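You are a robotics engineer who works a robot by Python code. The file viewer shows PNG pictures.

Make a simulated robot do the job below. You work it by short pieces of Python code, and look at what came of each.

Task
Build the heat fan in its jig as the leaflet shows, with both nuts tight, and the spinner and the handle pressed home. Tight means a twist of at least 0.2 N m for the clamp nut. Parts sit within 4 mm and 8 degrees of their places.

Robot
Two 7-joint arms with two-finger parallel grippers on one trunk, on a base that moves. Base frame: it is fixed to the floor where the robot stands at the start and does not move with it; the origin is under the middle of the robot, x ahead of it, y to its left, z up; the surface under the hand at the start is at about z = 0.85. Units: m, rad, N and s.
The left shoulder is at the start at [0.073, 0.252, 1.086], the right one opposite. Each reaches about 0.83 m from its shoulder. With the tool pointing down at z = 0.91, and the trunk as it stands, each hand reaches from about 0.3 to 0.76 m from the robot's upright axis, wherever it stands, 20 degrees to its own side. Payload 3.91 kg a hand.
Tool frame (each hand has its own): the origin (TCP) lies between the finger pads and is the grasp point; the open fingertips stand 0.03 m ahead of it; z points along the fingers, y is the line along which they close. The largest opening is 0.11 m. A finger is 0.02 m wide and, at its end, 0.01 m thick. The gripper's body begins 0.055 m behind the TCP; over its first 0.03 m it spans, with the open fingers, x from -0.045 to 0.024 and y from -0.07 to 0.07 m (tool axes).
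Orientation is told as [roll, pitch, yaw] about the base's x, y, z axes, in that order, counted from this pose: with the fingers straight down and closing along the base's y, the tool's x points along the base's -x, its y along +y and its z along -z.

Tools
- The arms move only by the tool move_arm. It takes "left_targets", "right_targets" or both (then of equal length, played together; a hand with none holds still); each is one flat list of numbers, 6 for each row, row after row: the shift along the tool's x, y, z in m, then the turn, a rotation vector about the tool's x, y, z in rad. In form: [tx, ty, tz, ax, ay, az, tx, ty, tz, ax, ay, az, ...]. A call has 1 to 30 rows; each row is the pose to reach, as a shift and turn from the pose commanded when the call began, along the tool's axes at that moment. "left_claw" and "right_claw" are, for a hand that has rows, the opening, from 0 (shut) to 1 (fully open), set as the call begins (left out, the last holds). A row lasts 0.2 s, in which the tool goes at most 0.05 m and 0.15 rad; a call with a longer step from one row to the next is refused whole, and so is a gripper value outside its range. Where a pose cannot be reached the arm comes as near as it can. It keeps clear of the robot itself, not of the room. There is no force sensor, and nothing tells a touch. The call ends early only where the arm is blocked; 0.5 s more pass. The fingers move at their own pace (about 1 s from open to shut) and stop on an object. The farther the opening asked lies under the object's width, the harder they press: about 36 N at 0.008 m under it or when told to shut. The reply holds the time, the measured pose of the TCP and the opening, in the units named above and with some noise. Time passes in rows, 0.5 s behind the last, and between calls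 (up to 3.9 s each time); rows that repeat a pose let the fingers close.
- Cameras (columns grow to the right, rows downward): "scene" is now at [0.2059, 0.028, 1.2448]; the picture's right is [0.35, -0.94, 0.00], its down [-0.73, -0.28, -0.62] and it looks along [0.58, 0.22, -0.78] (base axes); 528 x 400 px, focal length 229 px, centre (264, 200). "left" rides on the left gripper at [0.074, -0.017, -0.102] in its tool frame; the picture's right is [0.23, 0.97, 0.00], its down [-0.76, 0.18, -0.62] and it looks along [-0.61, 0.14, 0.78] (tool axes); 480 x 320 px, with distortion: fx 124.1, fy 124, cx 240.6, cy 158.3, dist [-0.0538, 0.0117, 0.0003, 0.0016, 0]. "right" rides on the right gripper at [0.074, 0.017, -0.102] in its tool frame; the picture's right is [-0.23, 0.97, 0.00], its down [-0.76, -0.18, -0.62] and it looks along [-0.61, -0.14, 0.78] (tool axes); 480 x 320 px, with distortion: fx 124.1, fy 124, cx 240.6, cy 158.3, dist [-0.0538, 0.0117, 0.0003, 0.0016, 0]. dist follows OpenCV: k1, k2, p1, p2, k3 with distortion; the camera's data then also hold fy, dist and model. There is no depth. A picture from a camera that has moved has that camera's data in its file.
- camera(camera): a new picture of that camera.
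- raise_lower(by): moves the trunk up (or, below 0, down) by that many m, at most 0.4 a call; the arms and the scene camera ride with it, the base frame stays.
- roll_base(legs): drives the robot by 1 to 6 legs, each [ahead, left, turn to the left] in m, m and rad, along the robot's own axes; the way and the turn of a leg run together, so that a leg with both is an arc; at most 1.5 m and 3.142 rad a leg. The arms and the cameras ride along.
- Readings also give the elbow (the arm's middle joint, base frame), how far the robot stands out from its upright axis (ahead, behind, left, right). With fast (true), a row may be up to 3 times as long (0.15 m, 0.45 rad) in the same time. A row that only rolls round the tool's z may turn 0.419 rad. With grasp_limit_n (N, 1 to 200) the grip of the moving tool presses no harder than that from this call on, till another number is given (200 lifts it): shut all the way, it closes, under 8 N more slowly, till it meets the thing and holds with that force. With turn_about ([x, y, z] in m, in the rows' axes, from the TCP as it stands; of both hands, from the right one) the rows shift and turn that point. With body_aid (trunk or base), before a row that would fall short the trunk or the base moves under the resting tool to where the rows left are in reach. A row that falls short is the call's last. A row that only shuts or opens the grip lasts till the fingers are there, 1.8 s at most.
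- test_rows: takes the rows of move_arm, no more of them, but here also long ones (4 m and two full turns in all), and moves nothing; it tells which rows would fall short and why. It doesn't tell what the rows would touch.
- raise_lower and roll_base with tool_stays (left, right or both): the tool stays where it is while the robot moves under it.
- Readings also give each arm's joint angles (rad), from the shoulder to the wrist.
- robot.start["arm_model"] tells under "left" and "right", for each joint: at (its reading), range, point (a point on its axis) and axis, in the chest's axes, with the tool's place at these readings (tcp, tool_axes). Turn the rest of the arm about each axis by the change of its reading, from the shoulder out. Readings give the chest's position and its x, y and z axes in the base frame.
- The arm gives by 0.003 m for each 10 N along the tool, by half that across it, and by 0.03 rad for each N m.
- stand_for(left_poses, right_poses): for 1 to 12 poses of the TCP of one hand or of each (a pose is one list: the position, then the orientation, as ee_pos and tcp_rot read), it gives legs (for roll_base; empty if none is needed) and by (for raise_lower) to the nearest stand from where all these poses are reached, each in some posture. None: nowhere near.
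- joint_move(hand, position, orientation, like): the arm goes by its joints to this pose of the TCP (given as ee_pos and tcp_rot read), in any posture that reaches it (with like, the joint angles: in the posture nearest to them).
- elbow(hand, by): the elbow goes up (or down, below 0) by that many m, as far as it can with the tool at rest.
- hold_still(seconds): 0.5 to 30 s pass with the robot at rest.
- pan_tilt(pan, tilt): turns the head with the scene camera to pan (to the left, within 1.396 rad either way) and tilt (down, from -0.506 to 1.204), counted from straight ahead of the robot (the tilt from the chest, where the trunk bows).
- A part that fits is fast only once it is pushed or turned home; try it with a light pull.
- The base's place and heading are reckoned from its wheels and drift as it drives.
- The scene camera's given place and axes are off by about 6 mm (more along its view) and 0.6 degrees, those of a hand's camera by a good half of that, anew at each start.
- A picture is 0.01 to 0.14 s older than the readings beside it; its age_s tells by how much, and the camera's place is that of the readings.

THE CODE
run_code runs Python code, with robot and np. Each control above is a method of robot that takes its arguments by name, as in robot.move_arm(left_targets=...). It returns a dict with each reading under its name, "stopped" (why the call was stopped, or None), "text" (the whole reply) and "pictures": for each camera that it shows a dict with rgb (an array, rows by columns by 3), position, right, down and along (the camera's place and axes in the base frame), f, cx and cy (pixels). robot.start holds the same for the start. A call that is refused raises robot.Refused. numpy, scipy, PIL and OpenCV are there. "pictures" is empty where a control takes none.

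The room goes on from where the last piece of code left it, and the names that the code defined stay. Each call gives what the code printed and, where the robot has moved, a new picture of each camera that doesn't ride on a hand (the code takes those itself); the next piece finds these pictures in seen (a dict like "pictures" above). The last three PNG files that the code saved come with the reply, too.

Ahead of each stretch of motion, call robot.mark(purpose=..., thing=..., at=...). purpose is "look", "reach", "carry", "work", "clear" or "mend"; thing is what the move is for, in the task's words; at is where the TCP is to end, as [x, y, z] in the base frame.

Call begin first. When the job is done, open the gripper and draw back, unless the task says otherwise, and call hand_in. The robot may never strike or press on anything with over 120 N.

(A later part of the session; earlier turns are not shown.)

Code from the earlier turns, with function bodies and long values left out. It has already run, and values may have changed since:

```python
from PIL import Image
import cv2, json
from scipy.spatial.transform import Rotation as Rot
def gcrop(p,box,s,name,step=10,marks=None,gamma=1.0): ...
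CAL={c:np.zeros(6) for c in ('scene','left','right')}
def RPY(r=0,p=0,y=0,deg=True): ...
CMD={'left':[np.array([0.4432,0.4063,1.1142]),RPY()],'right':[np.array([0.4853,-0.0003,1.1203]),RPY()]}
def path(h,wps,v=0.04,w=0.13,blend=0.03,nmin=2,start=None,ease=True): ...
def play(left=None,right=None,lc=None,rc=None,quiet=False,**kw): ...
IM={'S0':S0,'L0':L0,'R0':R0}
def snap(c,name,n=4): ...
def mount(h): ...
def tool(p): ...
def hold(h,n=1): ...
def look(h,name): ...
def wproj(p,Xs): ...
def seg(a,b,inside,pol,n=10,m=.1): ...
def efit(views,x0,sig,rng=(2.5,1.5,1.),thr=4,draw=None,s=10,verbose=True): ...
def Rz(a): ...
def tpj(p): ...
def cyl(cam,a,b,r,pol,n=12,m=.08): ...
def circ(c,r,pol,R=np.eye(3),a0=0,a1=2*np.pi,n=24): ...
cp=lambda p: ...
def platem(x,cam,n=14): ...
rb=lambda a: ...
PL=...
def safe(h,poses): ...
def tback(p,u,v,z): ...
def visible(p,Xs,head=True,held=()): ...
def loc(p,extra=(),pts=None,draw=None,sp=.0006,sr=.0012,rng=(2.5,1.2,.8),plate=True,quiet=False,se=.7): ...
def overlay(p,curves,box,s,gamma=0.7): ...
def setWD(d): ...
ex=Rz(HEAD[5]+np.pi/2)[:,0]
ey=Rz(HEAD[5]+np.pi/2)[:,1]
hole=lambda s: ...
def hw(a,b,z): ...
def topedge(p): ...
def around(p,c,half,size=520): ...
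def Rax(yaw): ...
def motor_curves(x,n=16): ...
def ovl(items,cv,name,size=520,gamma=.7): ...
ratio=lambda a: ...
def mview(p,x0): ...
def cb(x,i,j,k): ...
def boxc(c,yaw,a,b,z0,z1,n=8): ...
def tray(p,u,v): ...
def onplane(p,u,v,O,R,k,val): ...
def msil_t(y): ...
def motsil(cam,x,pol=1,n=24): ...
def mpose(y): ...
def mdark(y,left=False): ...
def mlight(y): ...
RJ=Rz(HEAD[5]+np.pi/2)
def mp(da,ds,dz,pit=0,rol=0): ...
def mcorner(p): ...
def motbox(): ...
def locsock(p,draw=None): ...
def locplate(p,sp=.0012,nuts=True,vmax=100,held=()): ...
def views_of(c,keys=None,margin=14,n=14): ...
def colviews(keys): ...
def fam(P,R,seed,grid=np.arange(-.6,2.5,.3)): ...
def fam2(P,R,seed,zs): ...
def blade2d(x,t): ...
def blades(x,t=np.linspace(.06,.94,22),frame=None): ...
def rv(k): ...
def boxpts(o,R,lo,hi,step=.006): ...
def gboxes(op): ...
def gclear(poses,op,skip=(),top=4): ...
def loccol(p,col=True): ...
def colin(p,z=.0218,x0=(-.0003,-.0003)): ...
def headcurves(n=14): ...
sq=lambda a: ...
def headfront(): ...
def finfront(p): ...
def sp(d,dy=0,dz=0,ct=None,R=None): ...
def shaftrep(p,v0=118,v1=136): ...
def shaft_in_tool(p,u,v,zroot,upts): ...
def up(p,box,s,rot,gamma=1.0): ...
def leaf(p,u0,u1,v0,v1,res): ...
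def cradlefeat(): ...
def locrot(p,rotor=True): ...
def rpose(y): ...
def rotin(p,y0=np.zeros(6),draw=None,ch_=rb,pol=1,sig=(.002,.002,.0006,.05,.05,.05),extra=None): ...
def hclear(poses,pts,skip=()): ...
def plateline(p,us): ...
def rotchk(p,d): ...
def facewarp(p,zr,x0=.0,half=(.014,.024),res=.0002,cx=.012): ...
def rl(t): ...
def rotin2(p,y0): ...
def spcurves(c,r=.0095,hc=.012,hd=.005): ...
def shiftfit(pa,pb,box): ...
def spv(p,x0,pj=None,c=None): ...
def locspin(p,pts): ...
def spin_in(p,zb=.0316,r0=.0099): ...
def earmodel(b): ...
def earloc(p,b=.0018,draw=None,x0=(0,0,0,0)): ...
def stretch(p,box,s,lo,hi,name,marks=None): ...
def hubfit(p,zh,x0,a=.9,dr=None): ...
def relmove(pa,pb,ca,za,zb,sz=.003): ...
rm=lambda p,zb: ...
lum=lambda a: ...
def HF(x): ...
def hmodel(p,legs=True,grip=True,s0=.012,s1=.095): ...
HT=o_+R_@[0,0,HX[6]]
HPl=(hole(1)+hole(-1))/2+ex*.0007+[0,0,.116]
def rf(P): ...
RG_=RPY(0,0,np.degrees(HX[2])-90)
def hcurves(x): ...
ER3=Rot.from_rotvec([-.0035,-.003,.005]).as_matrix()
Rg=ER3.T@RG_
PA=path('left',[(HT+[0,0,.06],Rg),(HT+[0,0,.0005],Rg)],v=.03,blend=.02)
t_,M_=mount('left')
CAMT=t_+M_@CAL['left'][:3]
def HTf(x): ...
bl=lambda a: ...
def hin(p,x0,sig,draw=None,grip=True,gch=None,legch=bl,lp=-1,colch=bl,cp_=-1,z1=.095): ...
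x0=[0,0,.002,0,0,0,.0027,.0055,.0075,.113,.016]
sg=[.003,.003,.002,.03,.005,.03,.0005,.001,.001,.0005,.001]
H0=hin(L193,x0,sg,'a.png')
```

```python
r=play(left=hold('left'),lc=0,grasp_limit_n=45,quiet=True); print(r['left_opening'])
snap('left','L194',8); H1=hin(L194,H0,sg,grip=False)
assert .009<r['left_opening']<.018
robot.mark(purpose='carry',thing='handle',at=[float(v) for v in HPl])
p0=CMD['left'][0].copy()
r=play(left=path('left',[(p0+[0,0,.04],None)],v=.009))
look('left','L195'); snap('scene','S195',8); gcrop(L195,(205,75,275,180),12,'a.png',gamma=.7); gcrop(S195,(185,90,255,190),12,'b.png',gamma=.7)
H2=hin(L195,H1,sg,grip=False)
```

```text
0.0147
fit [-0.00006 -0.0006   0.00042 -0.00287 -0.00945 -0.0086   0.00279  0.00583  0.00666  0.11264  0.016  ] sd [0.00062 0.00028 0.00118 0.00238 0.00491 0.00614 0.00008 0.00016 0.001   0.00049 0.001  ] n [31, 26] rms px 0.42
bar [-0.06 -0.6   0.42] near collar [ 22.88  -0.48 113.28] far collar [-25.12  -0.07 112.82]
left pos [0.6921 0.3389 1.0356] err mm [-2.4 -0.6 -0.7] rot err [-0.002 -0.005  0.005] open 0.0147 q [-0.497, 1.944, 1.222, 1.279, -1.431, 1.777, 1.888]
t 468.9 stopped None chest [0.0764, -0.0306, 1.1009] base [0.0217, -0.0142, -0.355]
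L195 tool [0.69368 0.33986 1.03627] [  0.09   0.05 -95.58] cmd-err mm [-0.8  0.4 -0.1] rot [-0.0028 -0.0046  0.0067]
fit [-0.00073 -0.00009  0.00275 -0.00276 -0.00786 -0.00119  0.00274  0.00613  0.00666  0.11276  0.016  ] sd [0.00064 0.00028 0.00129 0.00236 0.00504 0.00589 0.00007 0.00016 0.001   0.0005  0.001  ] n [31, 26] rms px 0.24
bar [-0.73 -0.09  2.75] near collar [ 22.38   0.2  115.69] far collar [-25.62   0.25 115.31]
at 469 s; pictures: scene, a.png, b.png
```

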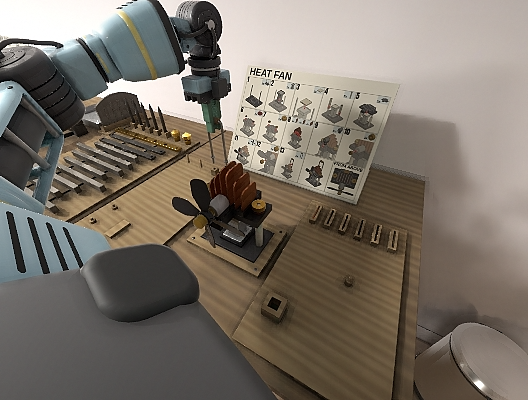

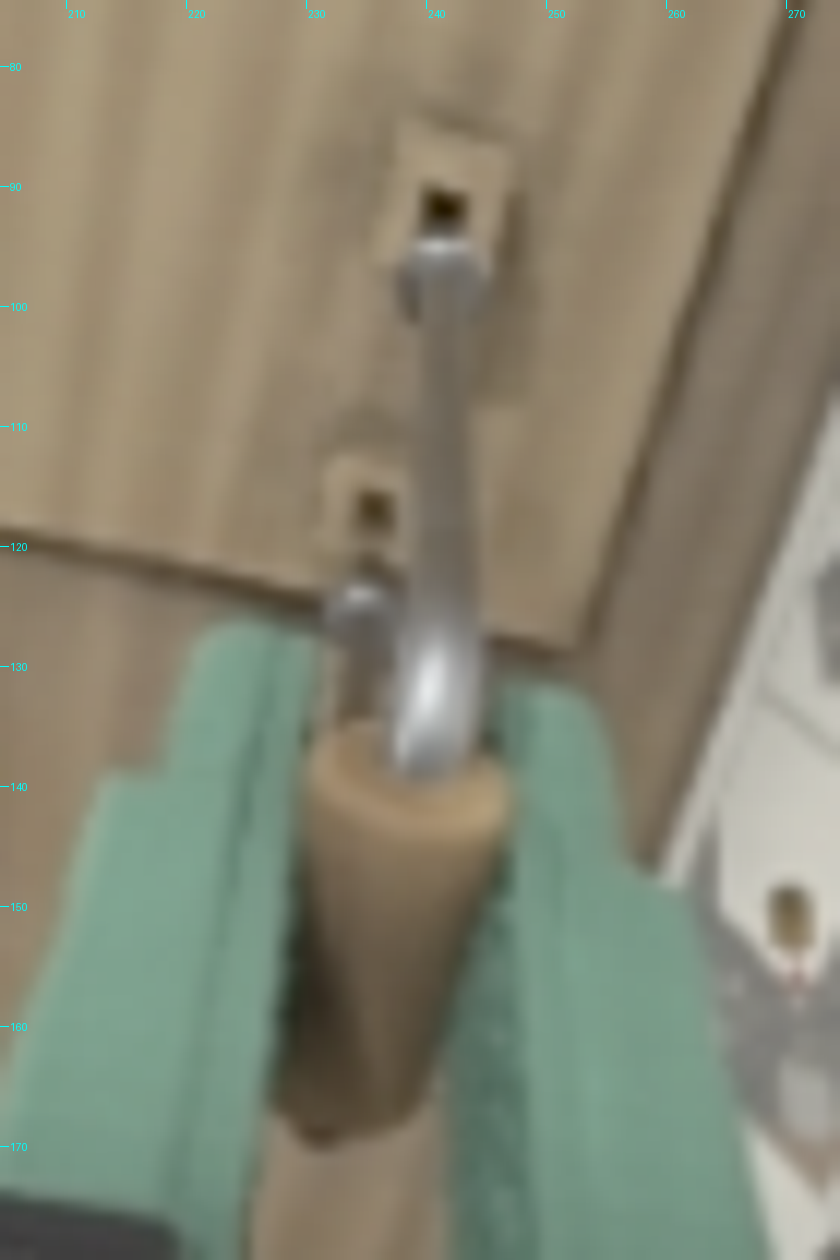

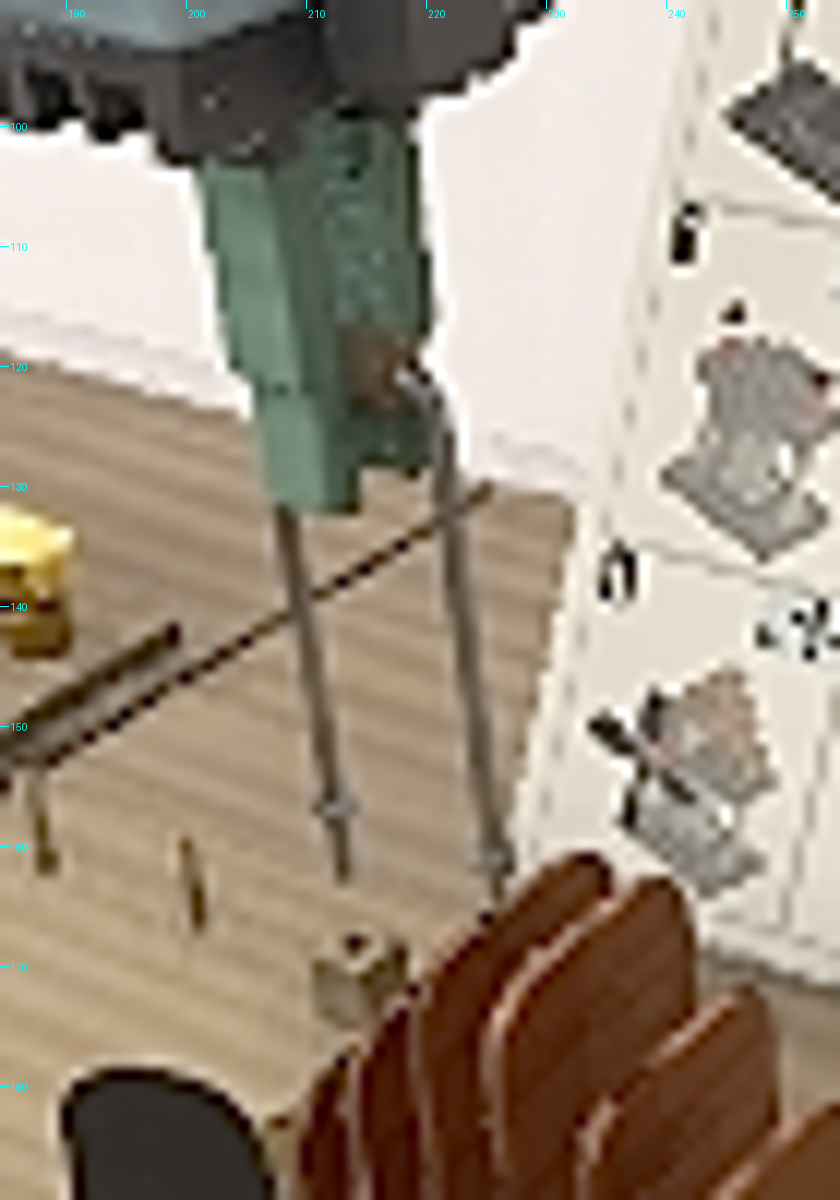

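```python
a,Rt=tool(L195)
for v in (156.7,163): print(v,[np.round(np.ravel(wproj(S195,a+Rt@[.0225,0,z])),1) for z in (.114,.135)]) 
HC=(hole(1)+hole(-1))/2+ex*.0006
RP=RPY(0,0,np.degrees(np.arctan2(ex[1],ex[0]))-90); CH=np.array([-.0016,0,.135])
def hp(dx,dy,dz,R=None,E=np.zeros(3)):
    R=RP if R is None else R
    return (HC+RJ@np.array([dx,dy,dz])*1e-3-R@CH-E,ER3.T@R)
pw=hp(0,0,22); print(pw[0])
PA=path('left',[(np.array([.66,.295,1.105]),None),(hp(35,20,26)[0],pw[1]),pw],v=.032,blend=.03)
hpts=np.array([[s*.024+CH[0]+dx,dy,z] for s in (-1,1) for z in np.linspace(.01,.135,26) for dx,dy in ((0,.005),(0,-.005),(.005,0),(-.005,0))])
hclear(PA,hpts); gclear(PA,.015)
r=play(left=safe('left',PA))
look('left','L196'); snap('left','L196b',12); snap('scene','S196',8); gcrop(L196b,(190,65,280,150),14,'a.png',gamma=.55); gcrop(S196,(215,150,285,220),14,'b.png',gamma=.6)
```

```text
156.7 [array([212.3, 156. ]), array([213.3, 162.3])]
163 [array([212.3, 156. ]), array([213.3, 162.3])]
[0.55488 0.18057 1.126  ]
[('fins', (np.float64(8.3), 9)), ('head', (np.float64(18.9), 9)), ('table', (np.float64(52.8), 0)), ('motor', (np.float64(65.9), 9)), ('rotor', (np.float64(99.8), 9))]
[(('fins', 'f-'), np.float64(52.0), 9), (('fins', 'f+'), np.float64(56.1), 9), (('rotor', 'f-'), np.float64(85.4), 9), (('motor', 'f-'), np.float64(104.1), 9)]
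left pos [0.5542 0.1833 1.1254] err mm [-0.7  2.7 -0.6] rot err [-0.003 -0.001  0.005] open 0.0147 q [-0.049, 2.058, 1.009, 1.838, -1.072, 1.794, 2.527]
t 471.4 stopped None chest [0.0755, -0.0306, 1.1048] base [0.0217, -0.0142, -0.355]
L196 tool [0.55373 0.18259 1.12577] [  0.07  -0.04 -94.6 ] cmd-err mm [-1.1  2.  -0.2] rot [-0.0043 -0.0041  0.0037]
at 471 s; pictures: scene, a.png, b.png
```

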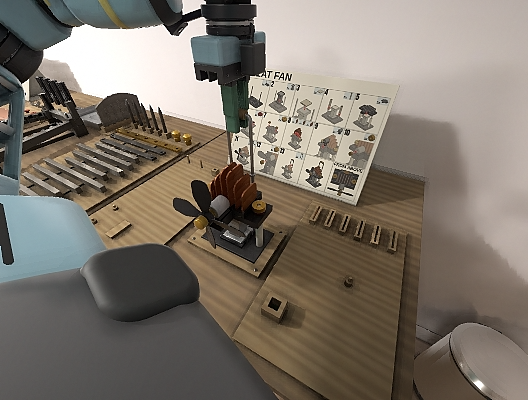

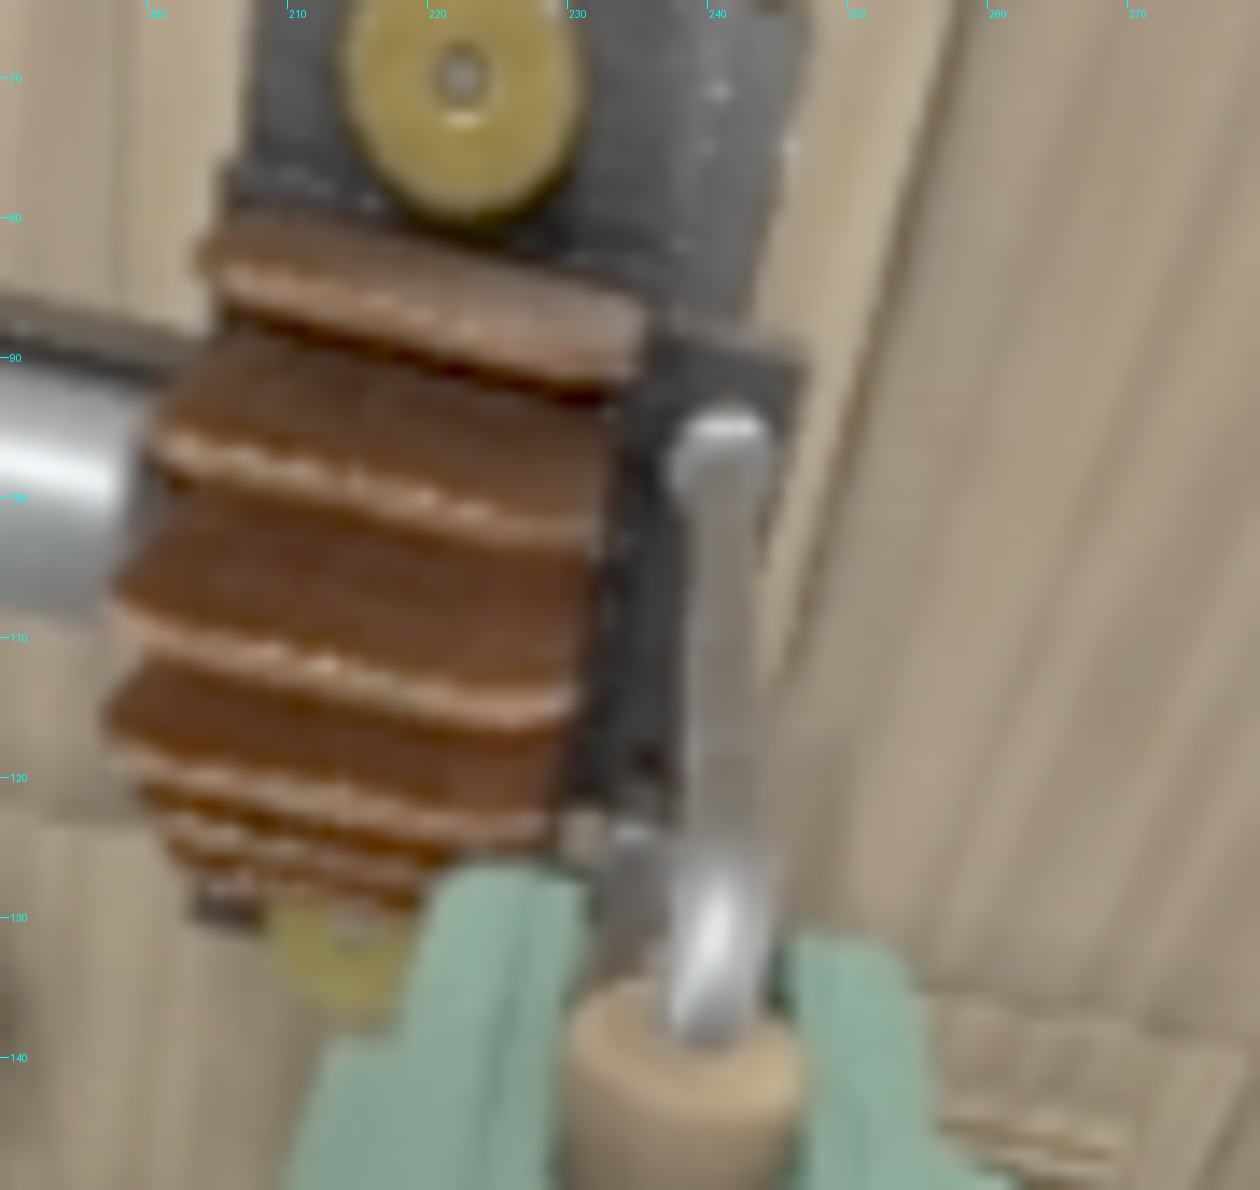

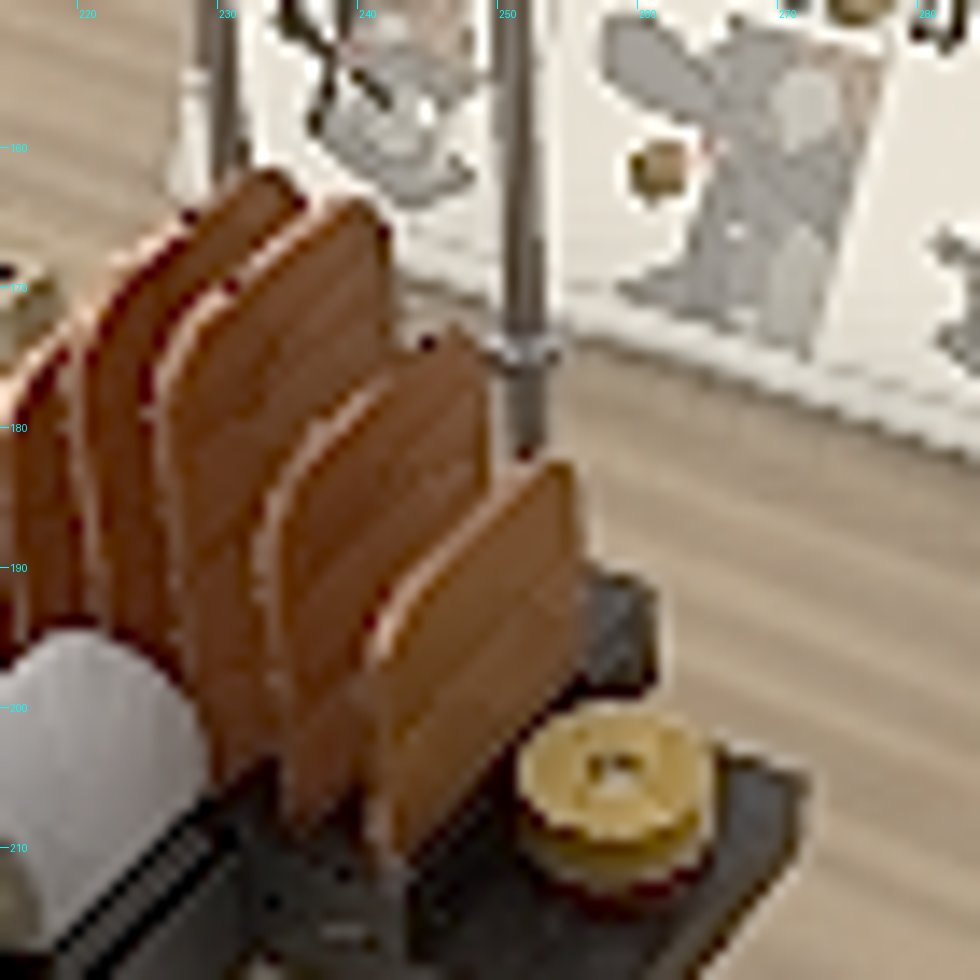

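```python
p=L196b
stretch(p,(226,84,252,128),30,0,60,'a.png')
zl=tool(p)[0][2]-.969; print(zl)
for nm,uv in (('farhole',(235.8,118.8)),('corner',(247.1,90.7))): print(nm,tback(p,*uv,zl))
print('nut',tback(p,222.4,70,zl-.009))
zb_=tool(L195)[0][2]-.880
print('blocks',zb_,tback(L195,241.3,91.6,zb_),tback(L195,235.5,116.8,zb_))
H3=hin(p,H2,sg,grip=False,legch='g',lp=0,colch='g',cp_=-1,draw='b.png')
A=Image.new('RGB',(1600,800))
for i,(k,s) in enumerate((('L84',-1),('L63',1))):
    q=IM[k]; cvs=[np.array([hw(0,0,0)*[1,1,0]+ex*a+ey*b+[0,0,.969] for a,b in [(.048,b) for b in np.linspace(-.033,.033,34)]+[(a,s*.033) for a in np.linspace(.03,.048,10)]]),circ(hole(s)+ex*.0008,.0034,0)[:,:3]]
    _,box,ss=around(q,hole(s),20,800); A.paste(overlay(q,cvs,box,ss,.5),(800*i,0))
A.save('c.png')
```

```text
0.15677267327615796
farhole [-0.02787  0.00063  0.15677]
corner [0.02883 0.00963 0.15677]
nut [ 0.05097 -0.03818  0.14777]
blocks 0.1562655346314027 [ 0.02502 -0.00035  0.15627] [-0.02367 -0.00087  0.15627]
fit [ 0.00081 -0.0005  -0.00156 -0.00256 -0.00787 -0.01673  0.00297  0.00543  0.00666  0.1126   0.016  ] sd [0.00061 0.0003  0.00128 0.00253 0.00492 0.00649 0.00009 0.00014 0.001   0.00051 0.001  ] n [26, 24] rms px 0.39
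bar [ 0.81 -0.5  -1.56] near collar [ 23.93  -0.61 111.22] far collar [-24.07   0.19 110.84]
at 471 s; pictures: a.png, b.png, c.png
```

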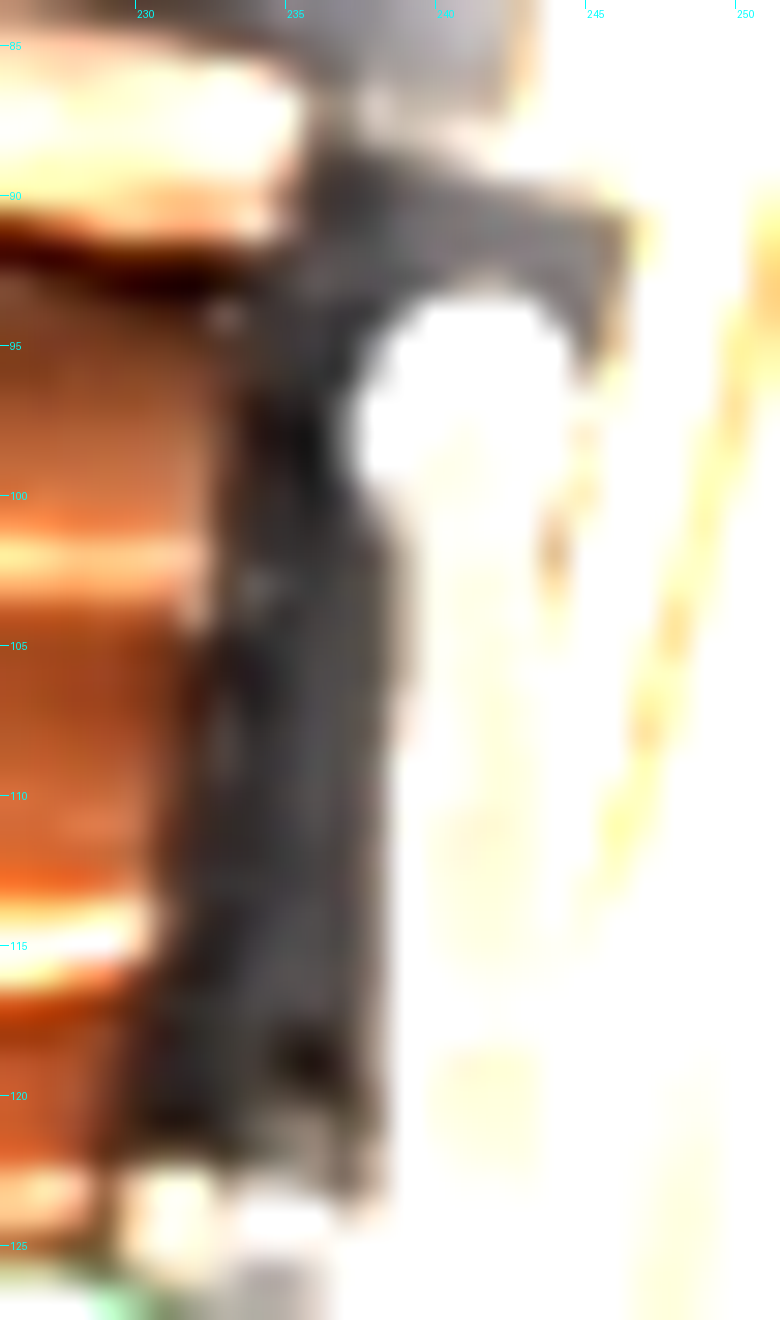

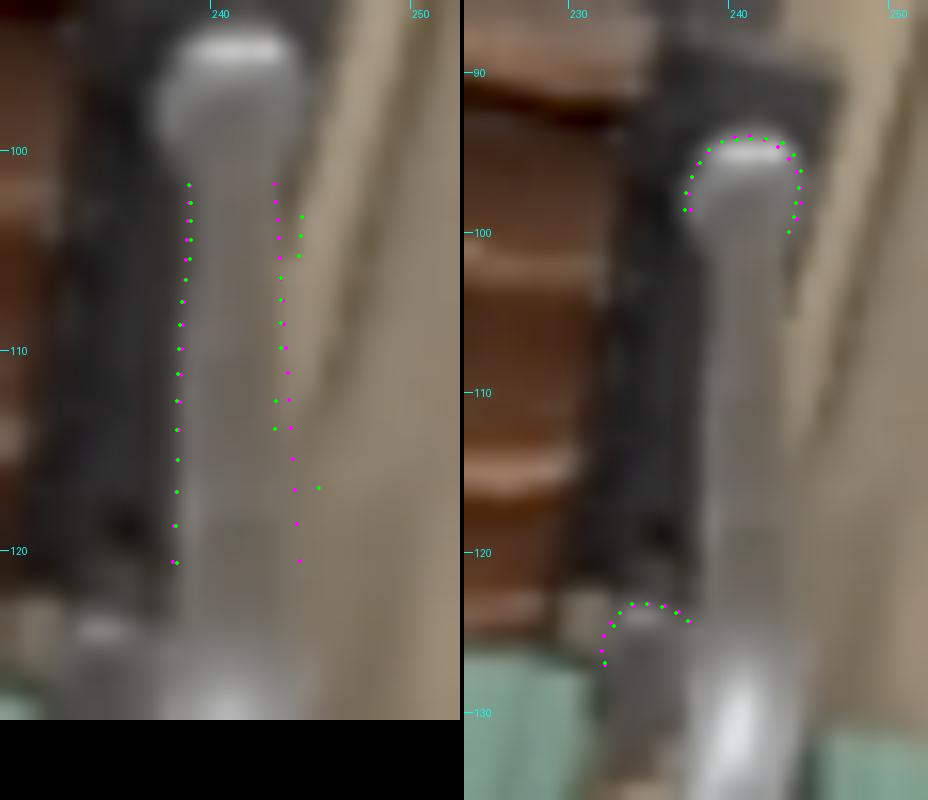

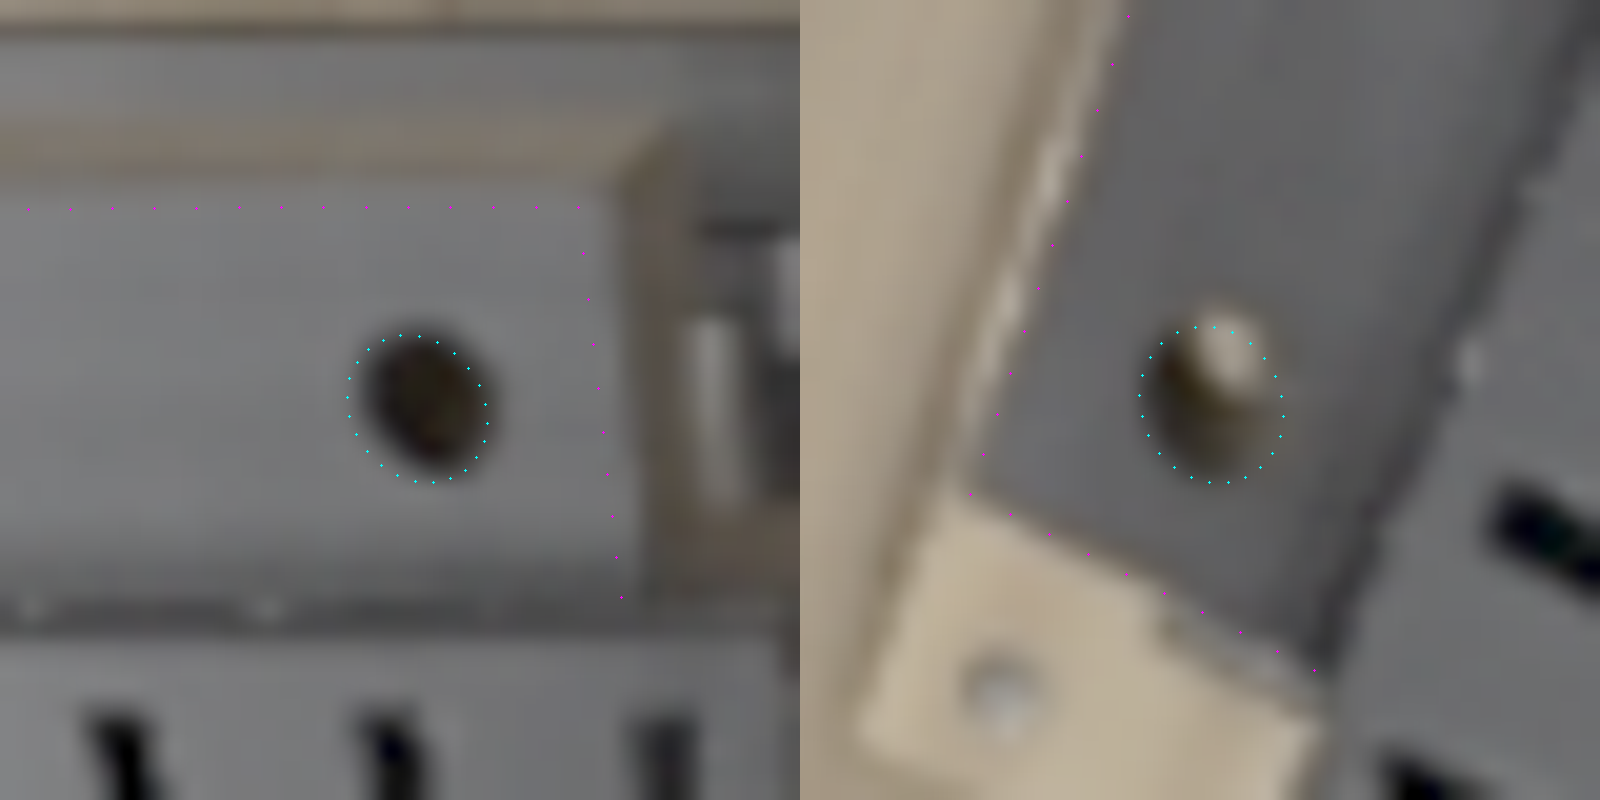

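```python
def lugfit(p,zl,x0,draw=None):
    def F(x): return np.array([x[0],x[1],zl]),Rz(x[2])
    def nut(x):
        o_,R_=F(x); return circ(o_+R_@[.056,-.039,-.011],x[3],-1,n=28)
    def edges(x):
        o_,R_=F(x); f=lambda a,b,z=0:o_+R_@[a,b,z]
        return np.vstack([seg(f(.034,.0),f(.034,.009),f(0,0),1,n=6),seg(f(.033,.010),f(.027,.010),f(0,0),1,n=4)])
    x=efit([(p,'rb',nut,tpj(p)),(p,'g',edges,tpj(p))],list(x0)+[0,.0135],[.003,.003,.0005,.001],rng=(2,1.2,1),thr=2,draw=draw); return x
f0=lugfit(L196b,.1568,[-.0044,.0006],'a.png')
PA=path('left',[hp(.8,-3.5,12),hp(.8,-3.5,3)],v=.006,blend=.005)
r=play(left=PA)
look('left','L197'); snap('left','L197b',12); snap('scene','S197',8); gcrop(L197b,(205,60,265,140),14,'b.png',gamma=.55)
zl=.1568-.019
f1=lugfit(L197b,zl,[-.001,0],'c.png')
print(np.round((f1-f0)*1e3,2))
```

```text
fit [-0.00502  0.00114  0.00003  0.01299] sd [0.00009 0.00011 0.0005  0.00008] n [28, 10] rms px 0.15
left pos [0.5546 0.1769 1.1066] err mm [-0.8 -0.1 -0.4] rot err [-0.001 -0.001  0.004] open 0.0147 q [-0.072, 2.054, 0.988, 1.873, -1.091, 1.747, 2.543]
t 472.6 stopped None chest [0.0755, -0.0305, 1.1048] base [0.0217, -0.0141, -0.355]
L197 tool [0.55468 0.17688 1.10712] [ -0.04   0.29 -94.68] cmd-err mm [-0.7 -0.1  0.1] rot [ 0.0016 -0.0028  0.0022]
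fit [-0.00003 -0.00029  0.00006  0.01294] sd [0.0001  0.0001  0.0005  0.00007] n [28, 4] rms px 0.20
[ 4.99 -1.44  0.03 -0.05]
at 473 s; pictures: scene, a.png, b.png, c.png
```

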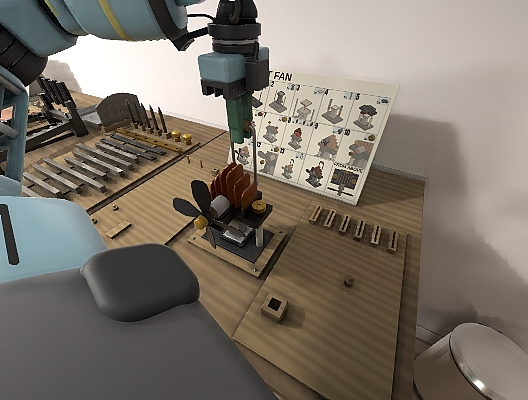

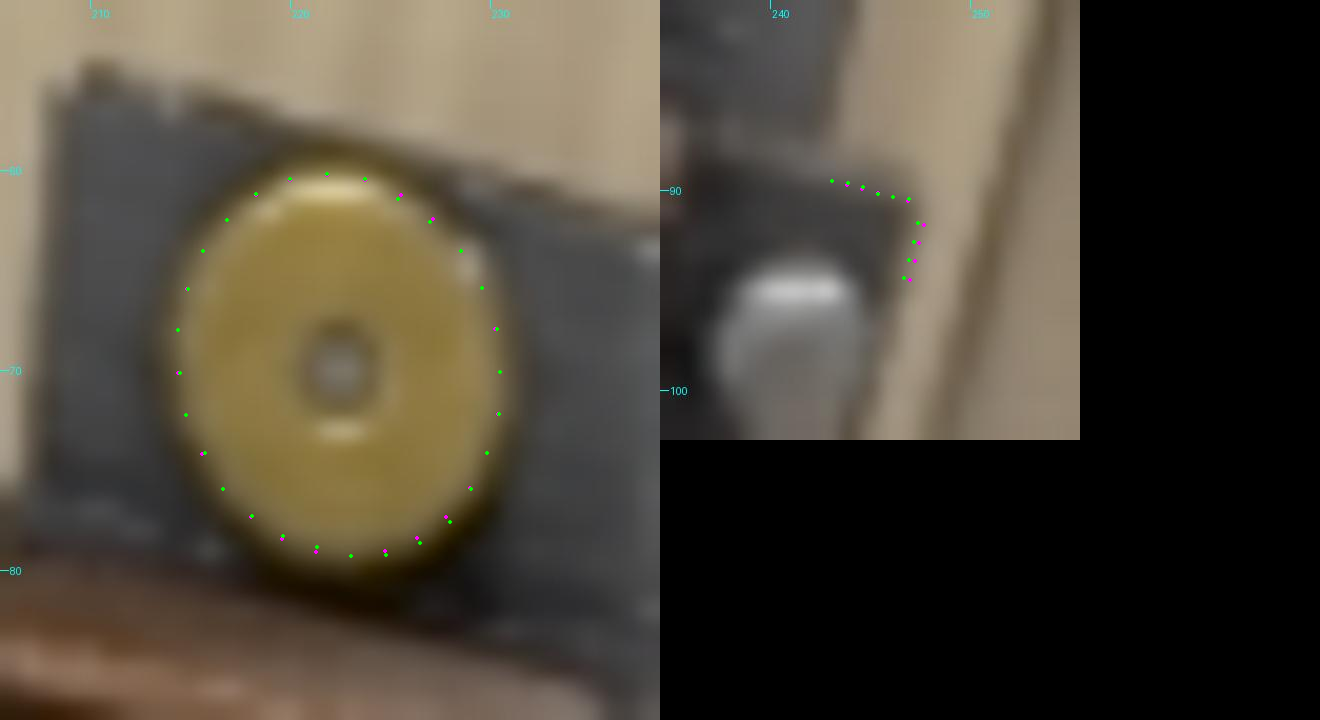

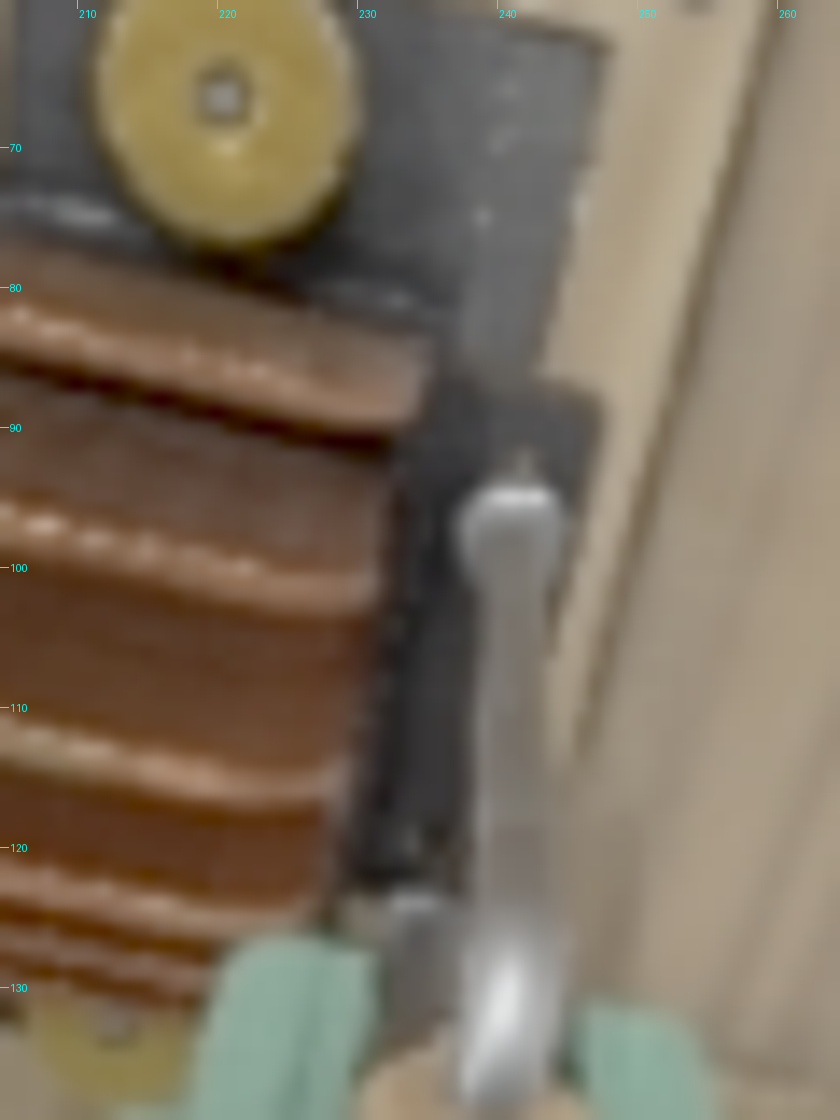

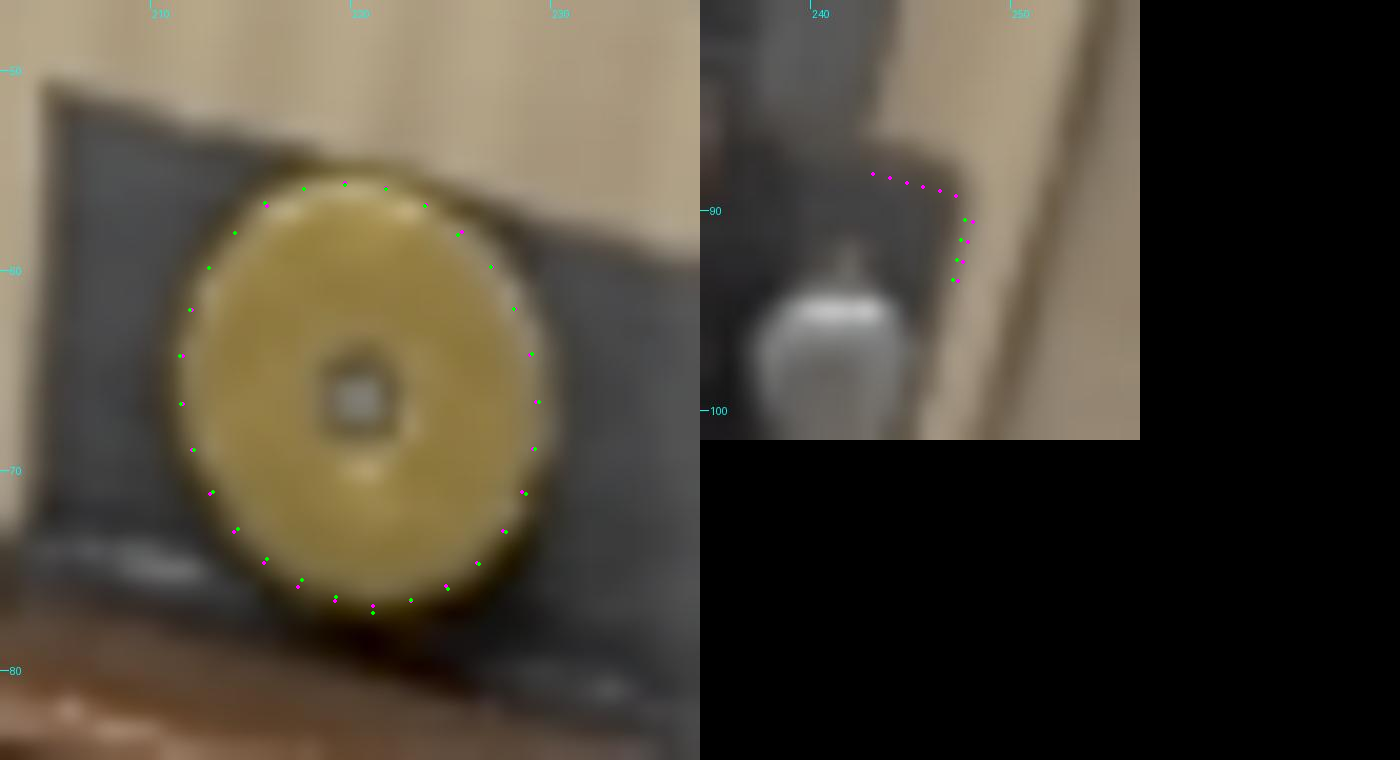

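```python
robot.mark(purpose='work',thing='handle',at=[float(v) for v in hp(.4,-2.3,-19)[0]])
r=play(left=[hp(.45,-2.3,dz) for dz in (2.5,1.5,0,-1.5,-3,-3.5)])
look('left','L198'); snap('left','L198b',12); snap('scene','S198',8); gcrop(L198b,(205,60,265,140),14,'b.png',gamma=.55)
def nutz(p,zl,x0,r0):
    x=efit([(p,'rb',lambda x:circ([x[0]+.056,x[1]-.039,x[2]-.011],r0,-1,n=40),tpj(p))],[x0[0],x0[1],zl],[.003,.003,.005],rng=(2,1.2,1),thr=2,verbose=False); print('nut-based',np.round(x*1e3,2)); return x
nutz(L197b,.1378,[0,0],.01296); nutz(L198b,.1315,[0,0],.01296)
f2=lugfit(L198b,.1315,[-.001,0]); print(shiftfit(L197b,L198b,(236,92,246,104)))
```

```text
left pos [0.5544 0.1779 1.0995] err mm [-0.7 -0.3 -1. ] rot err [-0.004 -0.003  0.004] open 0.0147 q [-0.073, 2.04, 0.979, 1.89, -1.101, 1.735, 2.546]
t 474.3 stopped None chest [0.0756, -0.0307, 1.1048] base [0.0217, -0.0142, -0.355]
L198 tool [0.55402 0.17945 1.10155] [ -0.06   0.03 -94.52] cmd-err mm [-1.1  1.2  1. ] rot [-0.003  -0.0021  0.005 ]
nut-based [ -0.05  -0.23 138.08]
nut-based [ -0.69   0.54 131.84]
fit [-0.00065  0.00049  0.00002  0.01294] sd [0.0001  0.0001  0.0005  0.00007] n [28, 6] rms px 0.22
(array([-0.04,  0.04], dtype=float32), 0.986)
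at 474 s; pictures: scene, b.png
```

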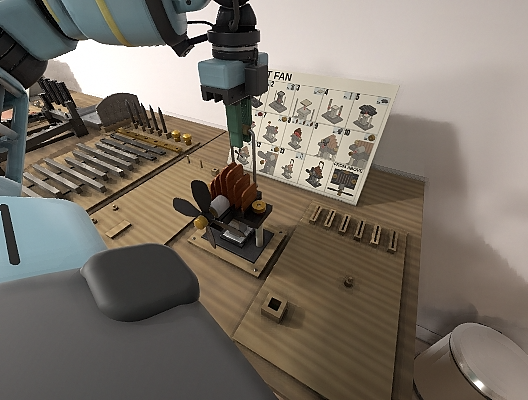

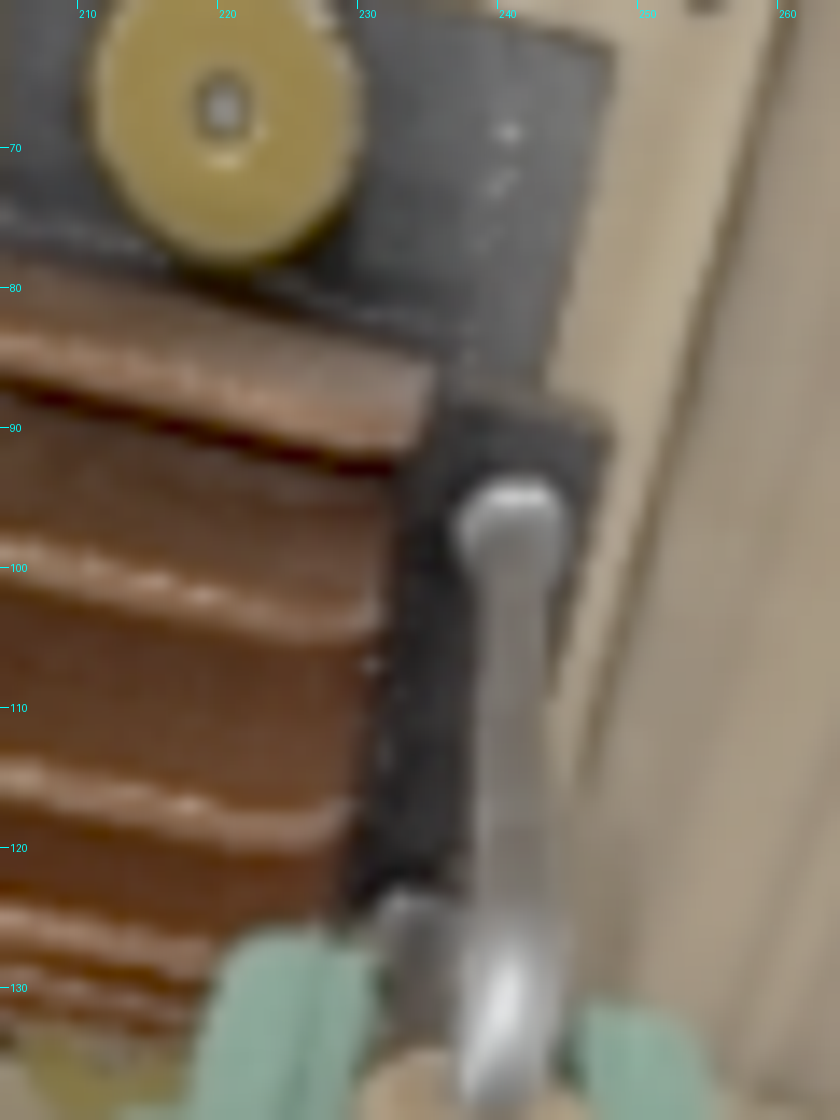

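```python
r=play(left=[hp(.6,-2.3,dz) for dz in (-5,-6.5,-8,-9.5)])
look('left','L199'); snap('left','L199b',12); snap('scene','S199',8)
nutz(L199b,.126,[0,0],.01296); print(shiftfit(L197b,L199b,(236,92,246,104)),shiftfit(L197b,L199b,(230,132,246,150)))
```

```text
left pos [0.5551 0.1797 1.0926] err mm [-0.2  1.5 -1.9] rot err [-0.003 -0.001  0.004] open 0.0147 q [-0.079, 2.035, 0.97, 1.901, -1.11, 1.723, 2.548]
t 475.4 stopped None chest [0.0755, -0.0305, 1.1048] base [0.0217, -0.0142, -0.355]
L199 tool [0.55362 0.17961 1.0947 ] [ -0.07   0.14 -94.66] cmd-err mm [-1.7  1.4  0.2] rot [-0.001  -0.0019  0.0026]
nut-based [ -1.55   0.49 124.38]
(array([-0.05,  0.14], dtype=float32), 0.979) (array([0.01, 0.15], dtype=float32), 0.99)
at 475 s; pictures: scene
```

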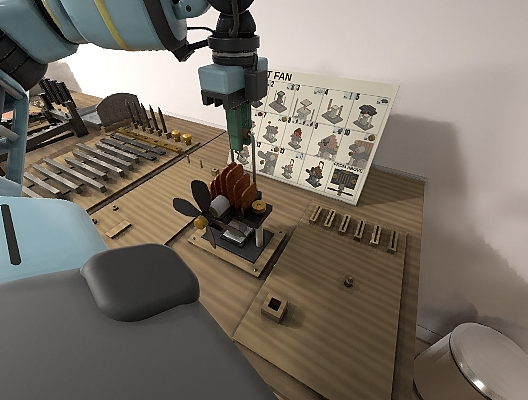

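```python
r=play(left=[hp(.7,-2.8,dz) for dz in (-11.5,-14,-16.5,-18.5,-20.5,-22)])
look('left','L200'); snap('left','L200b',12); snap('scene','S200',8)
nutz(L200b,.117,[-.001,0],.01296); print(shiftfit(L197b,L200b,(236,92,246,104)),shiftfit(L197b,L200b,(230,132,246,150)))
gcrop(L200b,(205,60,265,140),14,'a.png',gamma=.55); gcrop(S200,(215,130,285,220),12,'b.png',gamma=.6)
```

```text
left pos [0.5556 0.1782 1.0834] err mm [0.2 0.5 1.4] rot err [-0.003 -0.001  0.004] open 0.0147 q [-0.089, 2.028, 0.958, 1.916, -1.124, 1.7, 2.552]
t 476.8 stopped None chest [0.0755, -0.0305, 1.1049] base [0.0217, -0.0141, -0.355]
L200 tool [0.55627 0.17862 1.08446] [  0.04   0.12 -94.39] cmd-err mm [0.9 0.9 2.5] rot [-0.0015 -0.0038  0.0074]
nut-based [ -0.85  -0.09 115.88]
(array([-0.16,  0.23], dtype=float32), 0.979) (array([0.03, 0.18], dtype=float32), 0.991)
at 477 s; pictures: scene, a.png, b.png
```

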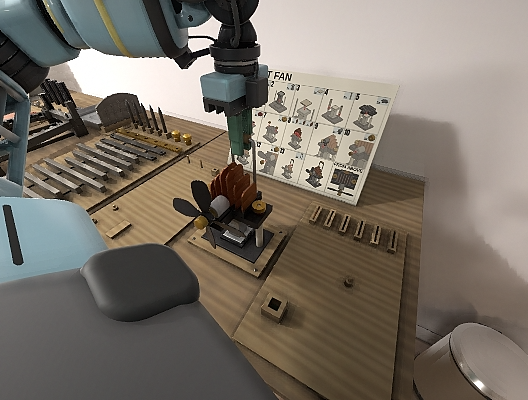

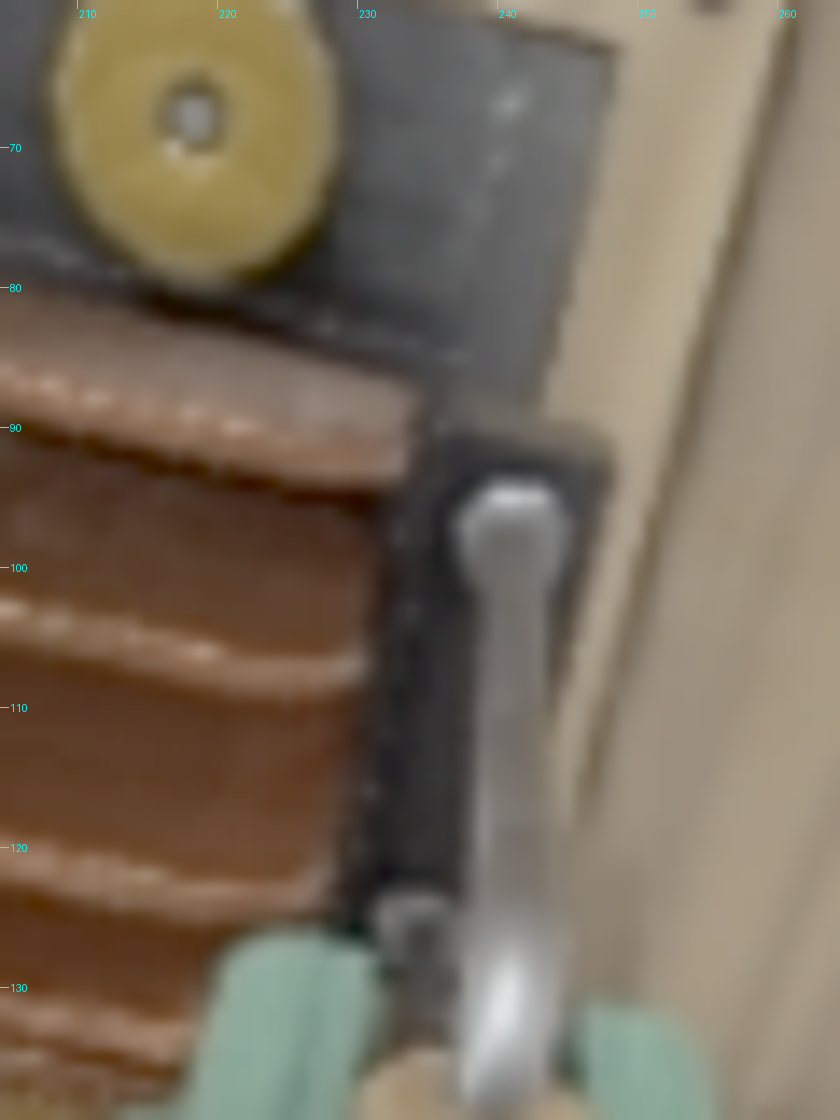

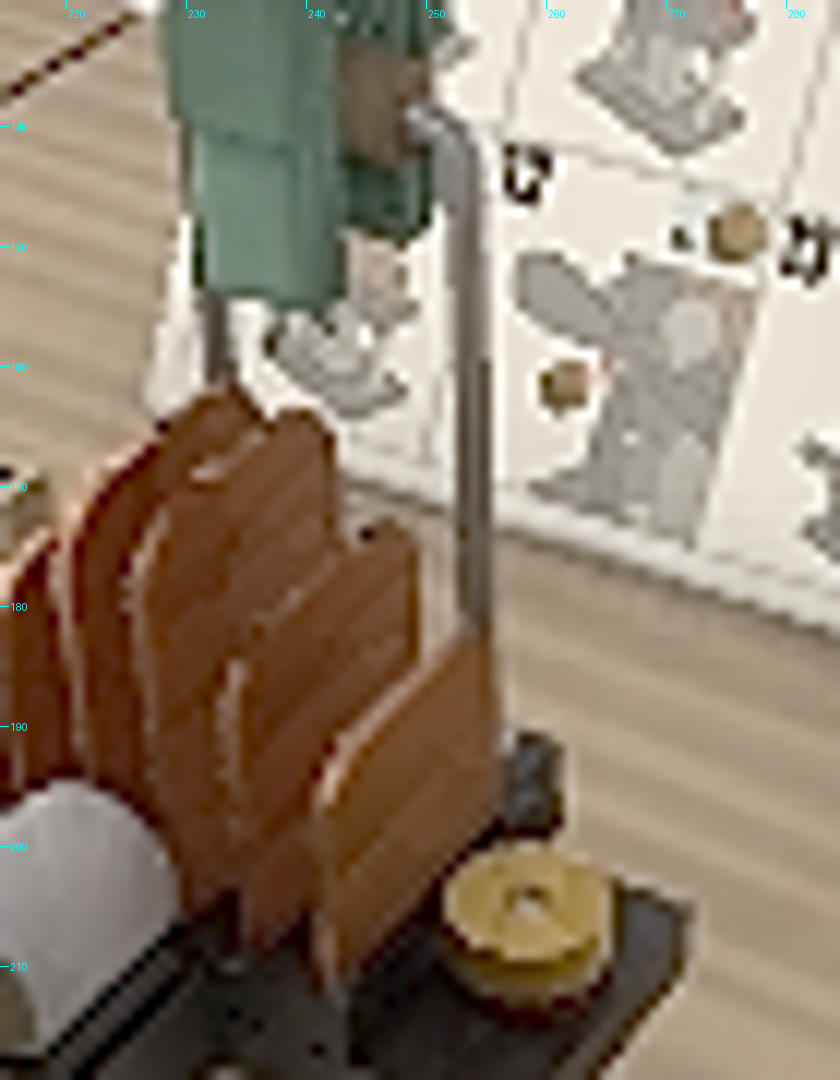

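```python
r=play(left=[hp(.7,-2.8,dz) for dz in (-24,-26.5,-28.5)])
look('left','L201'); snap('left','L201b',12); snap('scene','S201',8)
nutz(L201b,.116,[-.001,0],.01296); print(shiftfit(L200b,L201b,(236,92,246,104)),shiftfit(L200b,L201b,(230,132,246,150)))
def zoomfit(pa,pb,box):
    x0,y0,x1,y1=box; A=pa['rgb'][y0:y1,x0:x1].astype(np.float32).mean(2); B=pb['rgb'][y0:y1,x0:x1].astype(np.float32).mean(2)
    w=np.eye(2,3,dtype=np.float32); cc,w=cv2.findTransformECC(A,B,w,cv2.MOTION_AFFINE,(3,200,1e-6),None,3); return np.round(w,4).tolist(),round(cc,3)
print(zoomfit(L200b,L201b,(150,50,232,122)))
for b in ((228,130,256,156),(228,160,262,212),(245,198,272,222),(290,200,420,260)): print(b,shiftfit(S200,S201,b))
```

```text
left pos [0.556  0.178  1.0833] err mm [0.6 0.3 7.8] rot err [-0.004 -0.012  0.004] open 0.0147 q [-0.087, 2.026, 0.956, 1.92, -1.131, 1.695, 2.552]
t 477.6 stopped None chest [0.0757, -0.0302, 1.1033] base [0.0217, -0.0141, -0.355]
L201 tool [0.55544 0.1779  1.0843 ] [  0.42   0.1  -94.54] cmd-err mm [0.1 0.2 8.8] rot [-0.0024 -0.0104  0.0047]
nut-based [ -0.87  -1.14 114.46]
(array([-0.9 ,  0.14], dtype=float32), 0.924) (array([0.05, 0.  ], dtype=float32), 0.996)
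([[1.0055999755859375, 0.005200000014156103, -1.405900001525879], [-0.0003000000142492354, 1.0015000104904175, -0.07349999994039536]], 0.99)
(228, 130, 256, 156) (array([ 0.4 , -0.12], dtype=float32), 0.946)
(228, 160, 262, 212) (array([0.19, 0.1 ], dtype=float32), 0.992)
(245, 198, 272, 222) (array([ 0.09, -0.04], dtype=float32), 0.996)
(290, 200, 420, 260) (array([-0.03, -0.02], dtype=float32), 0.997)
at 478 s; pictures: scene
```

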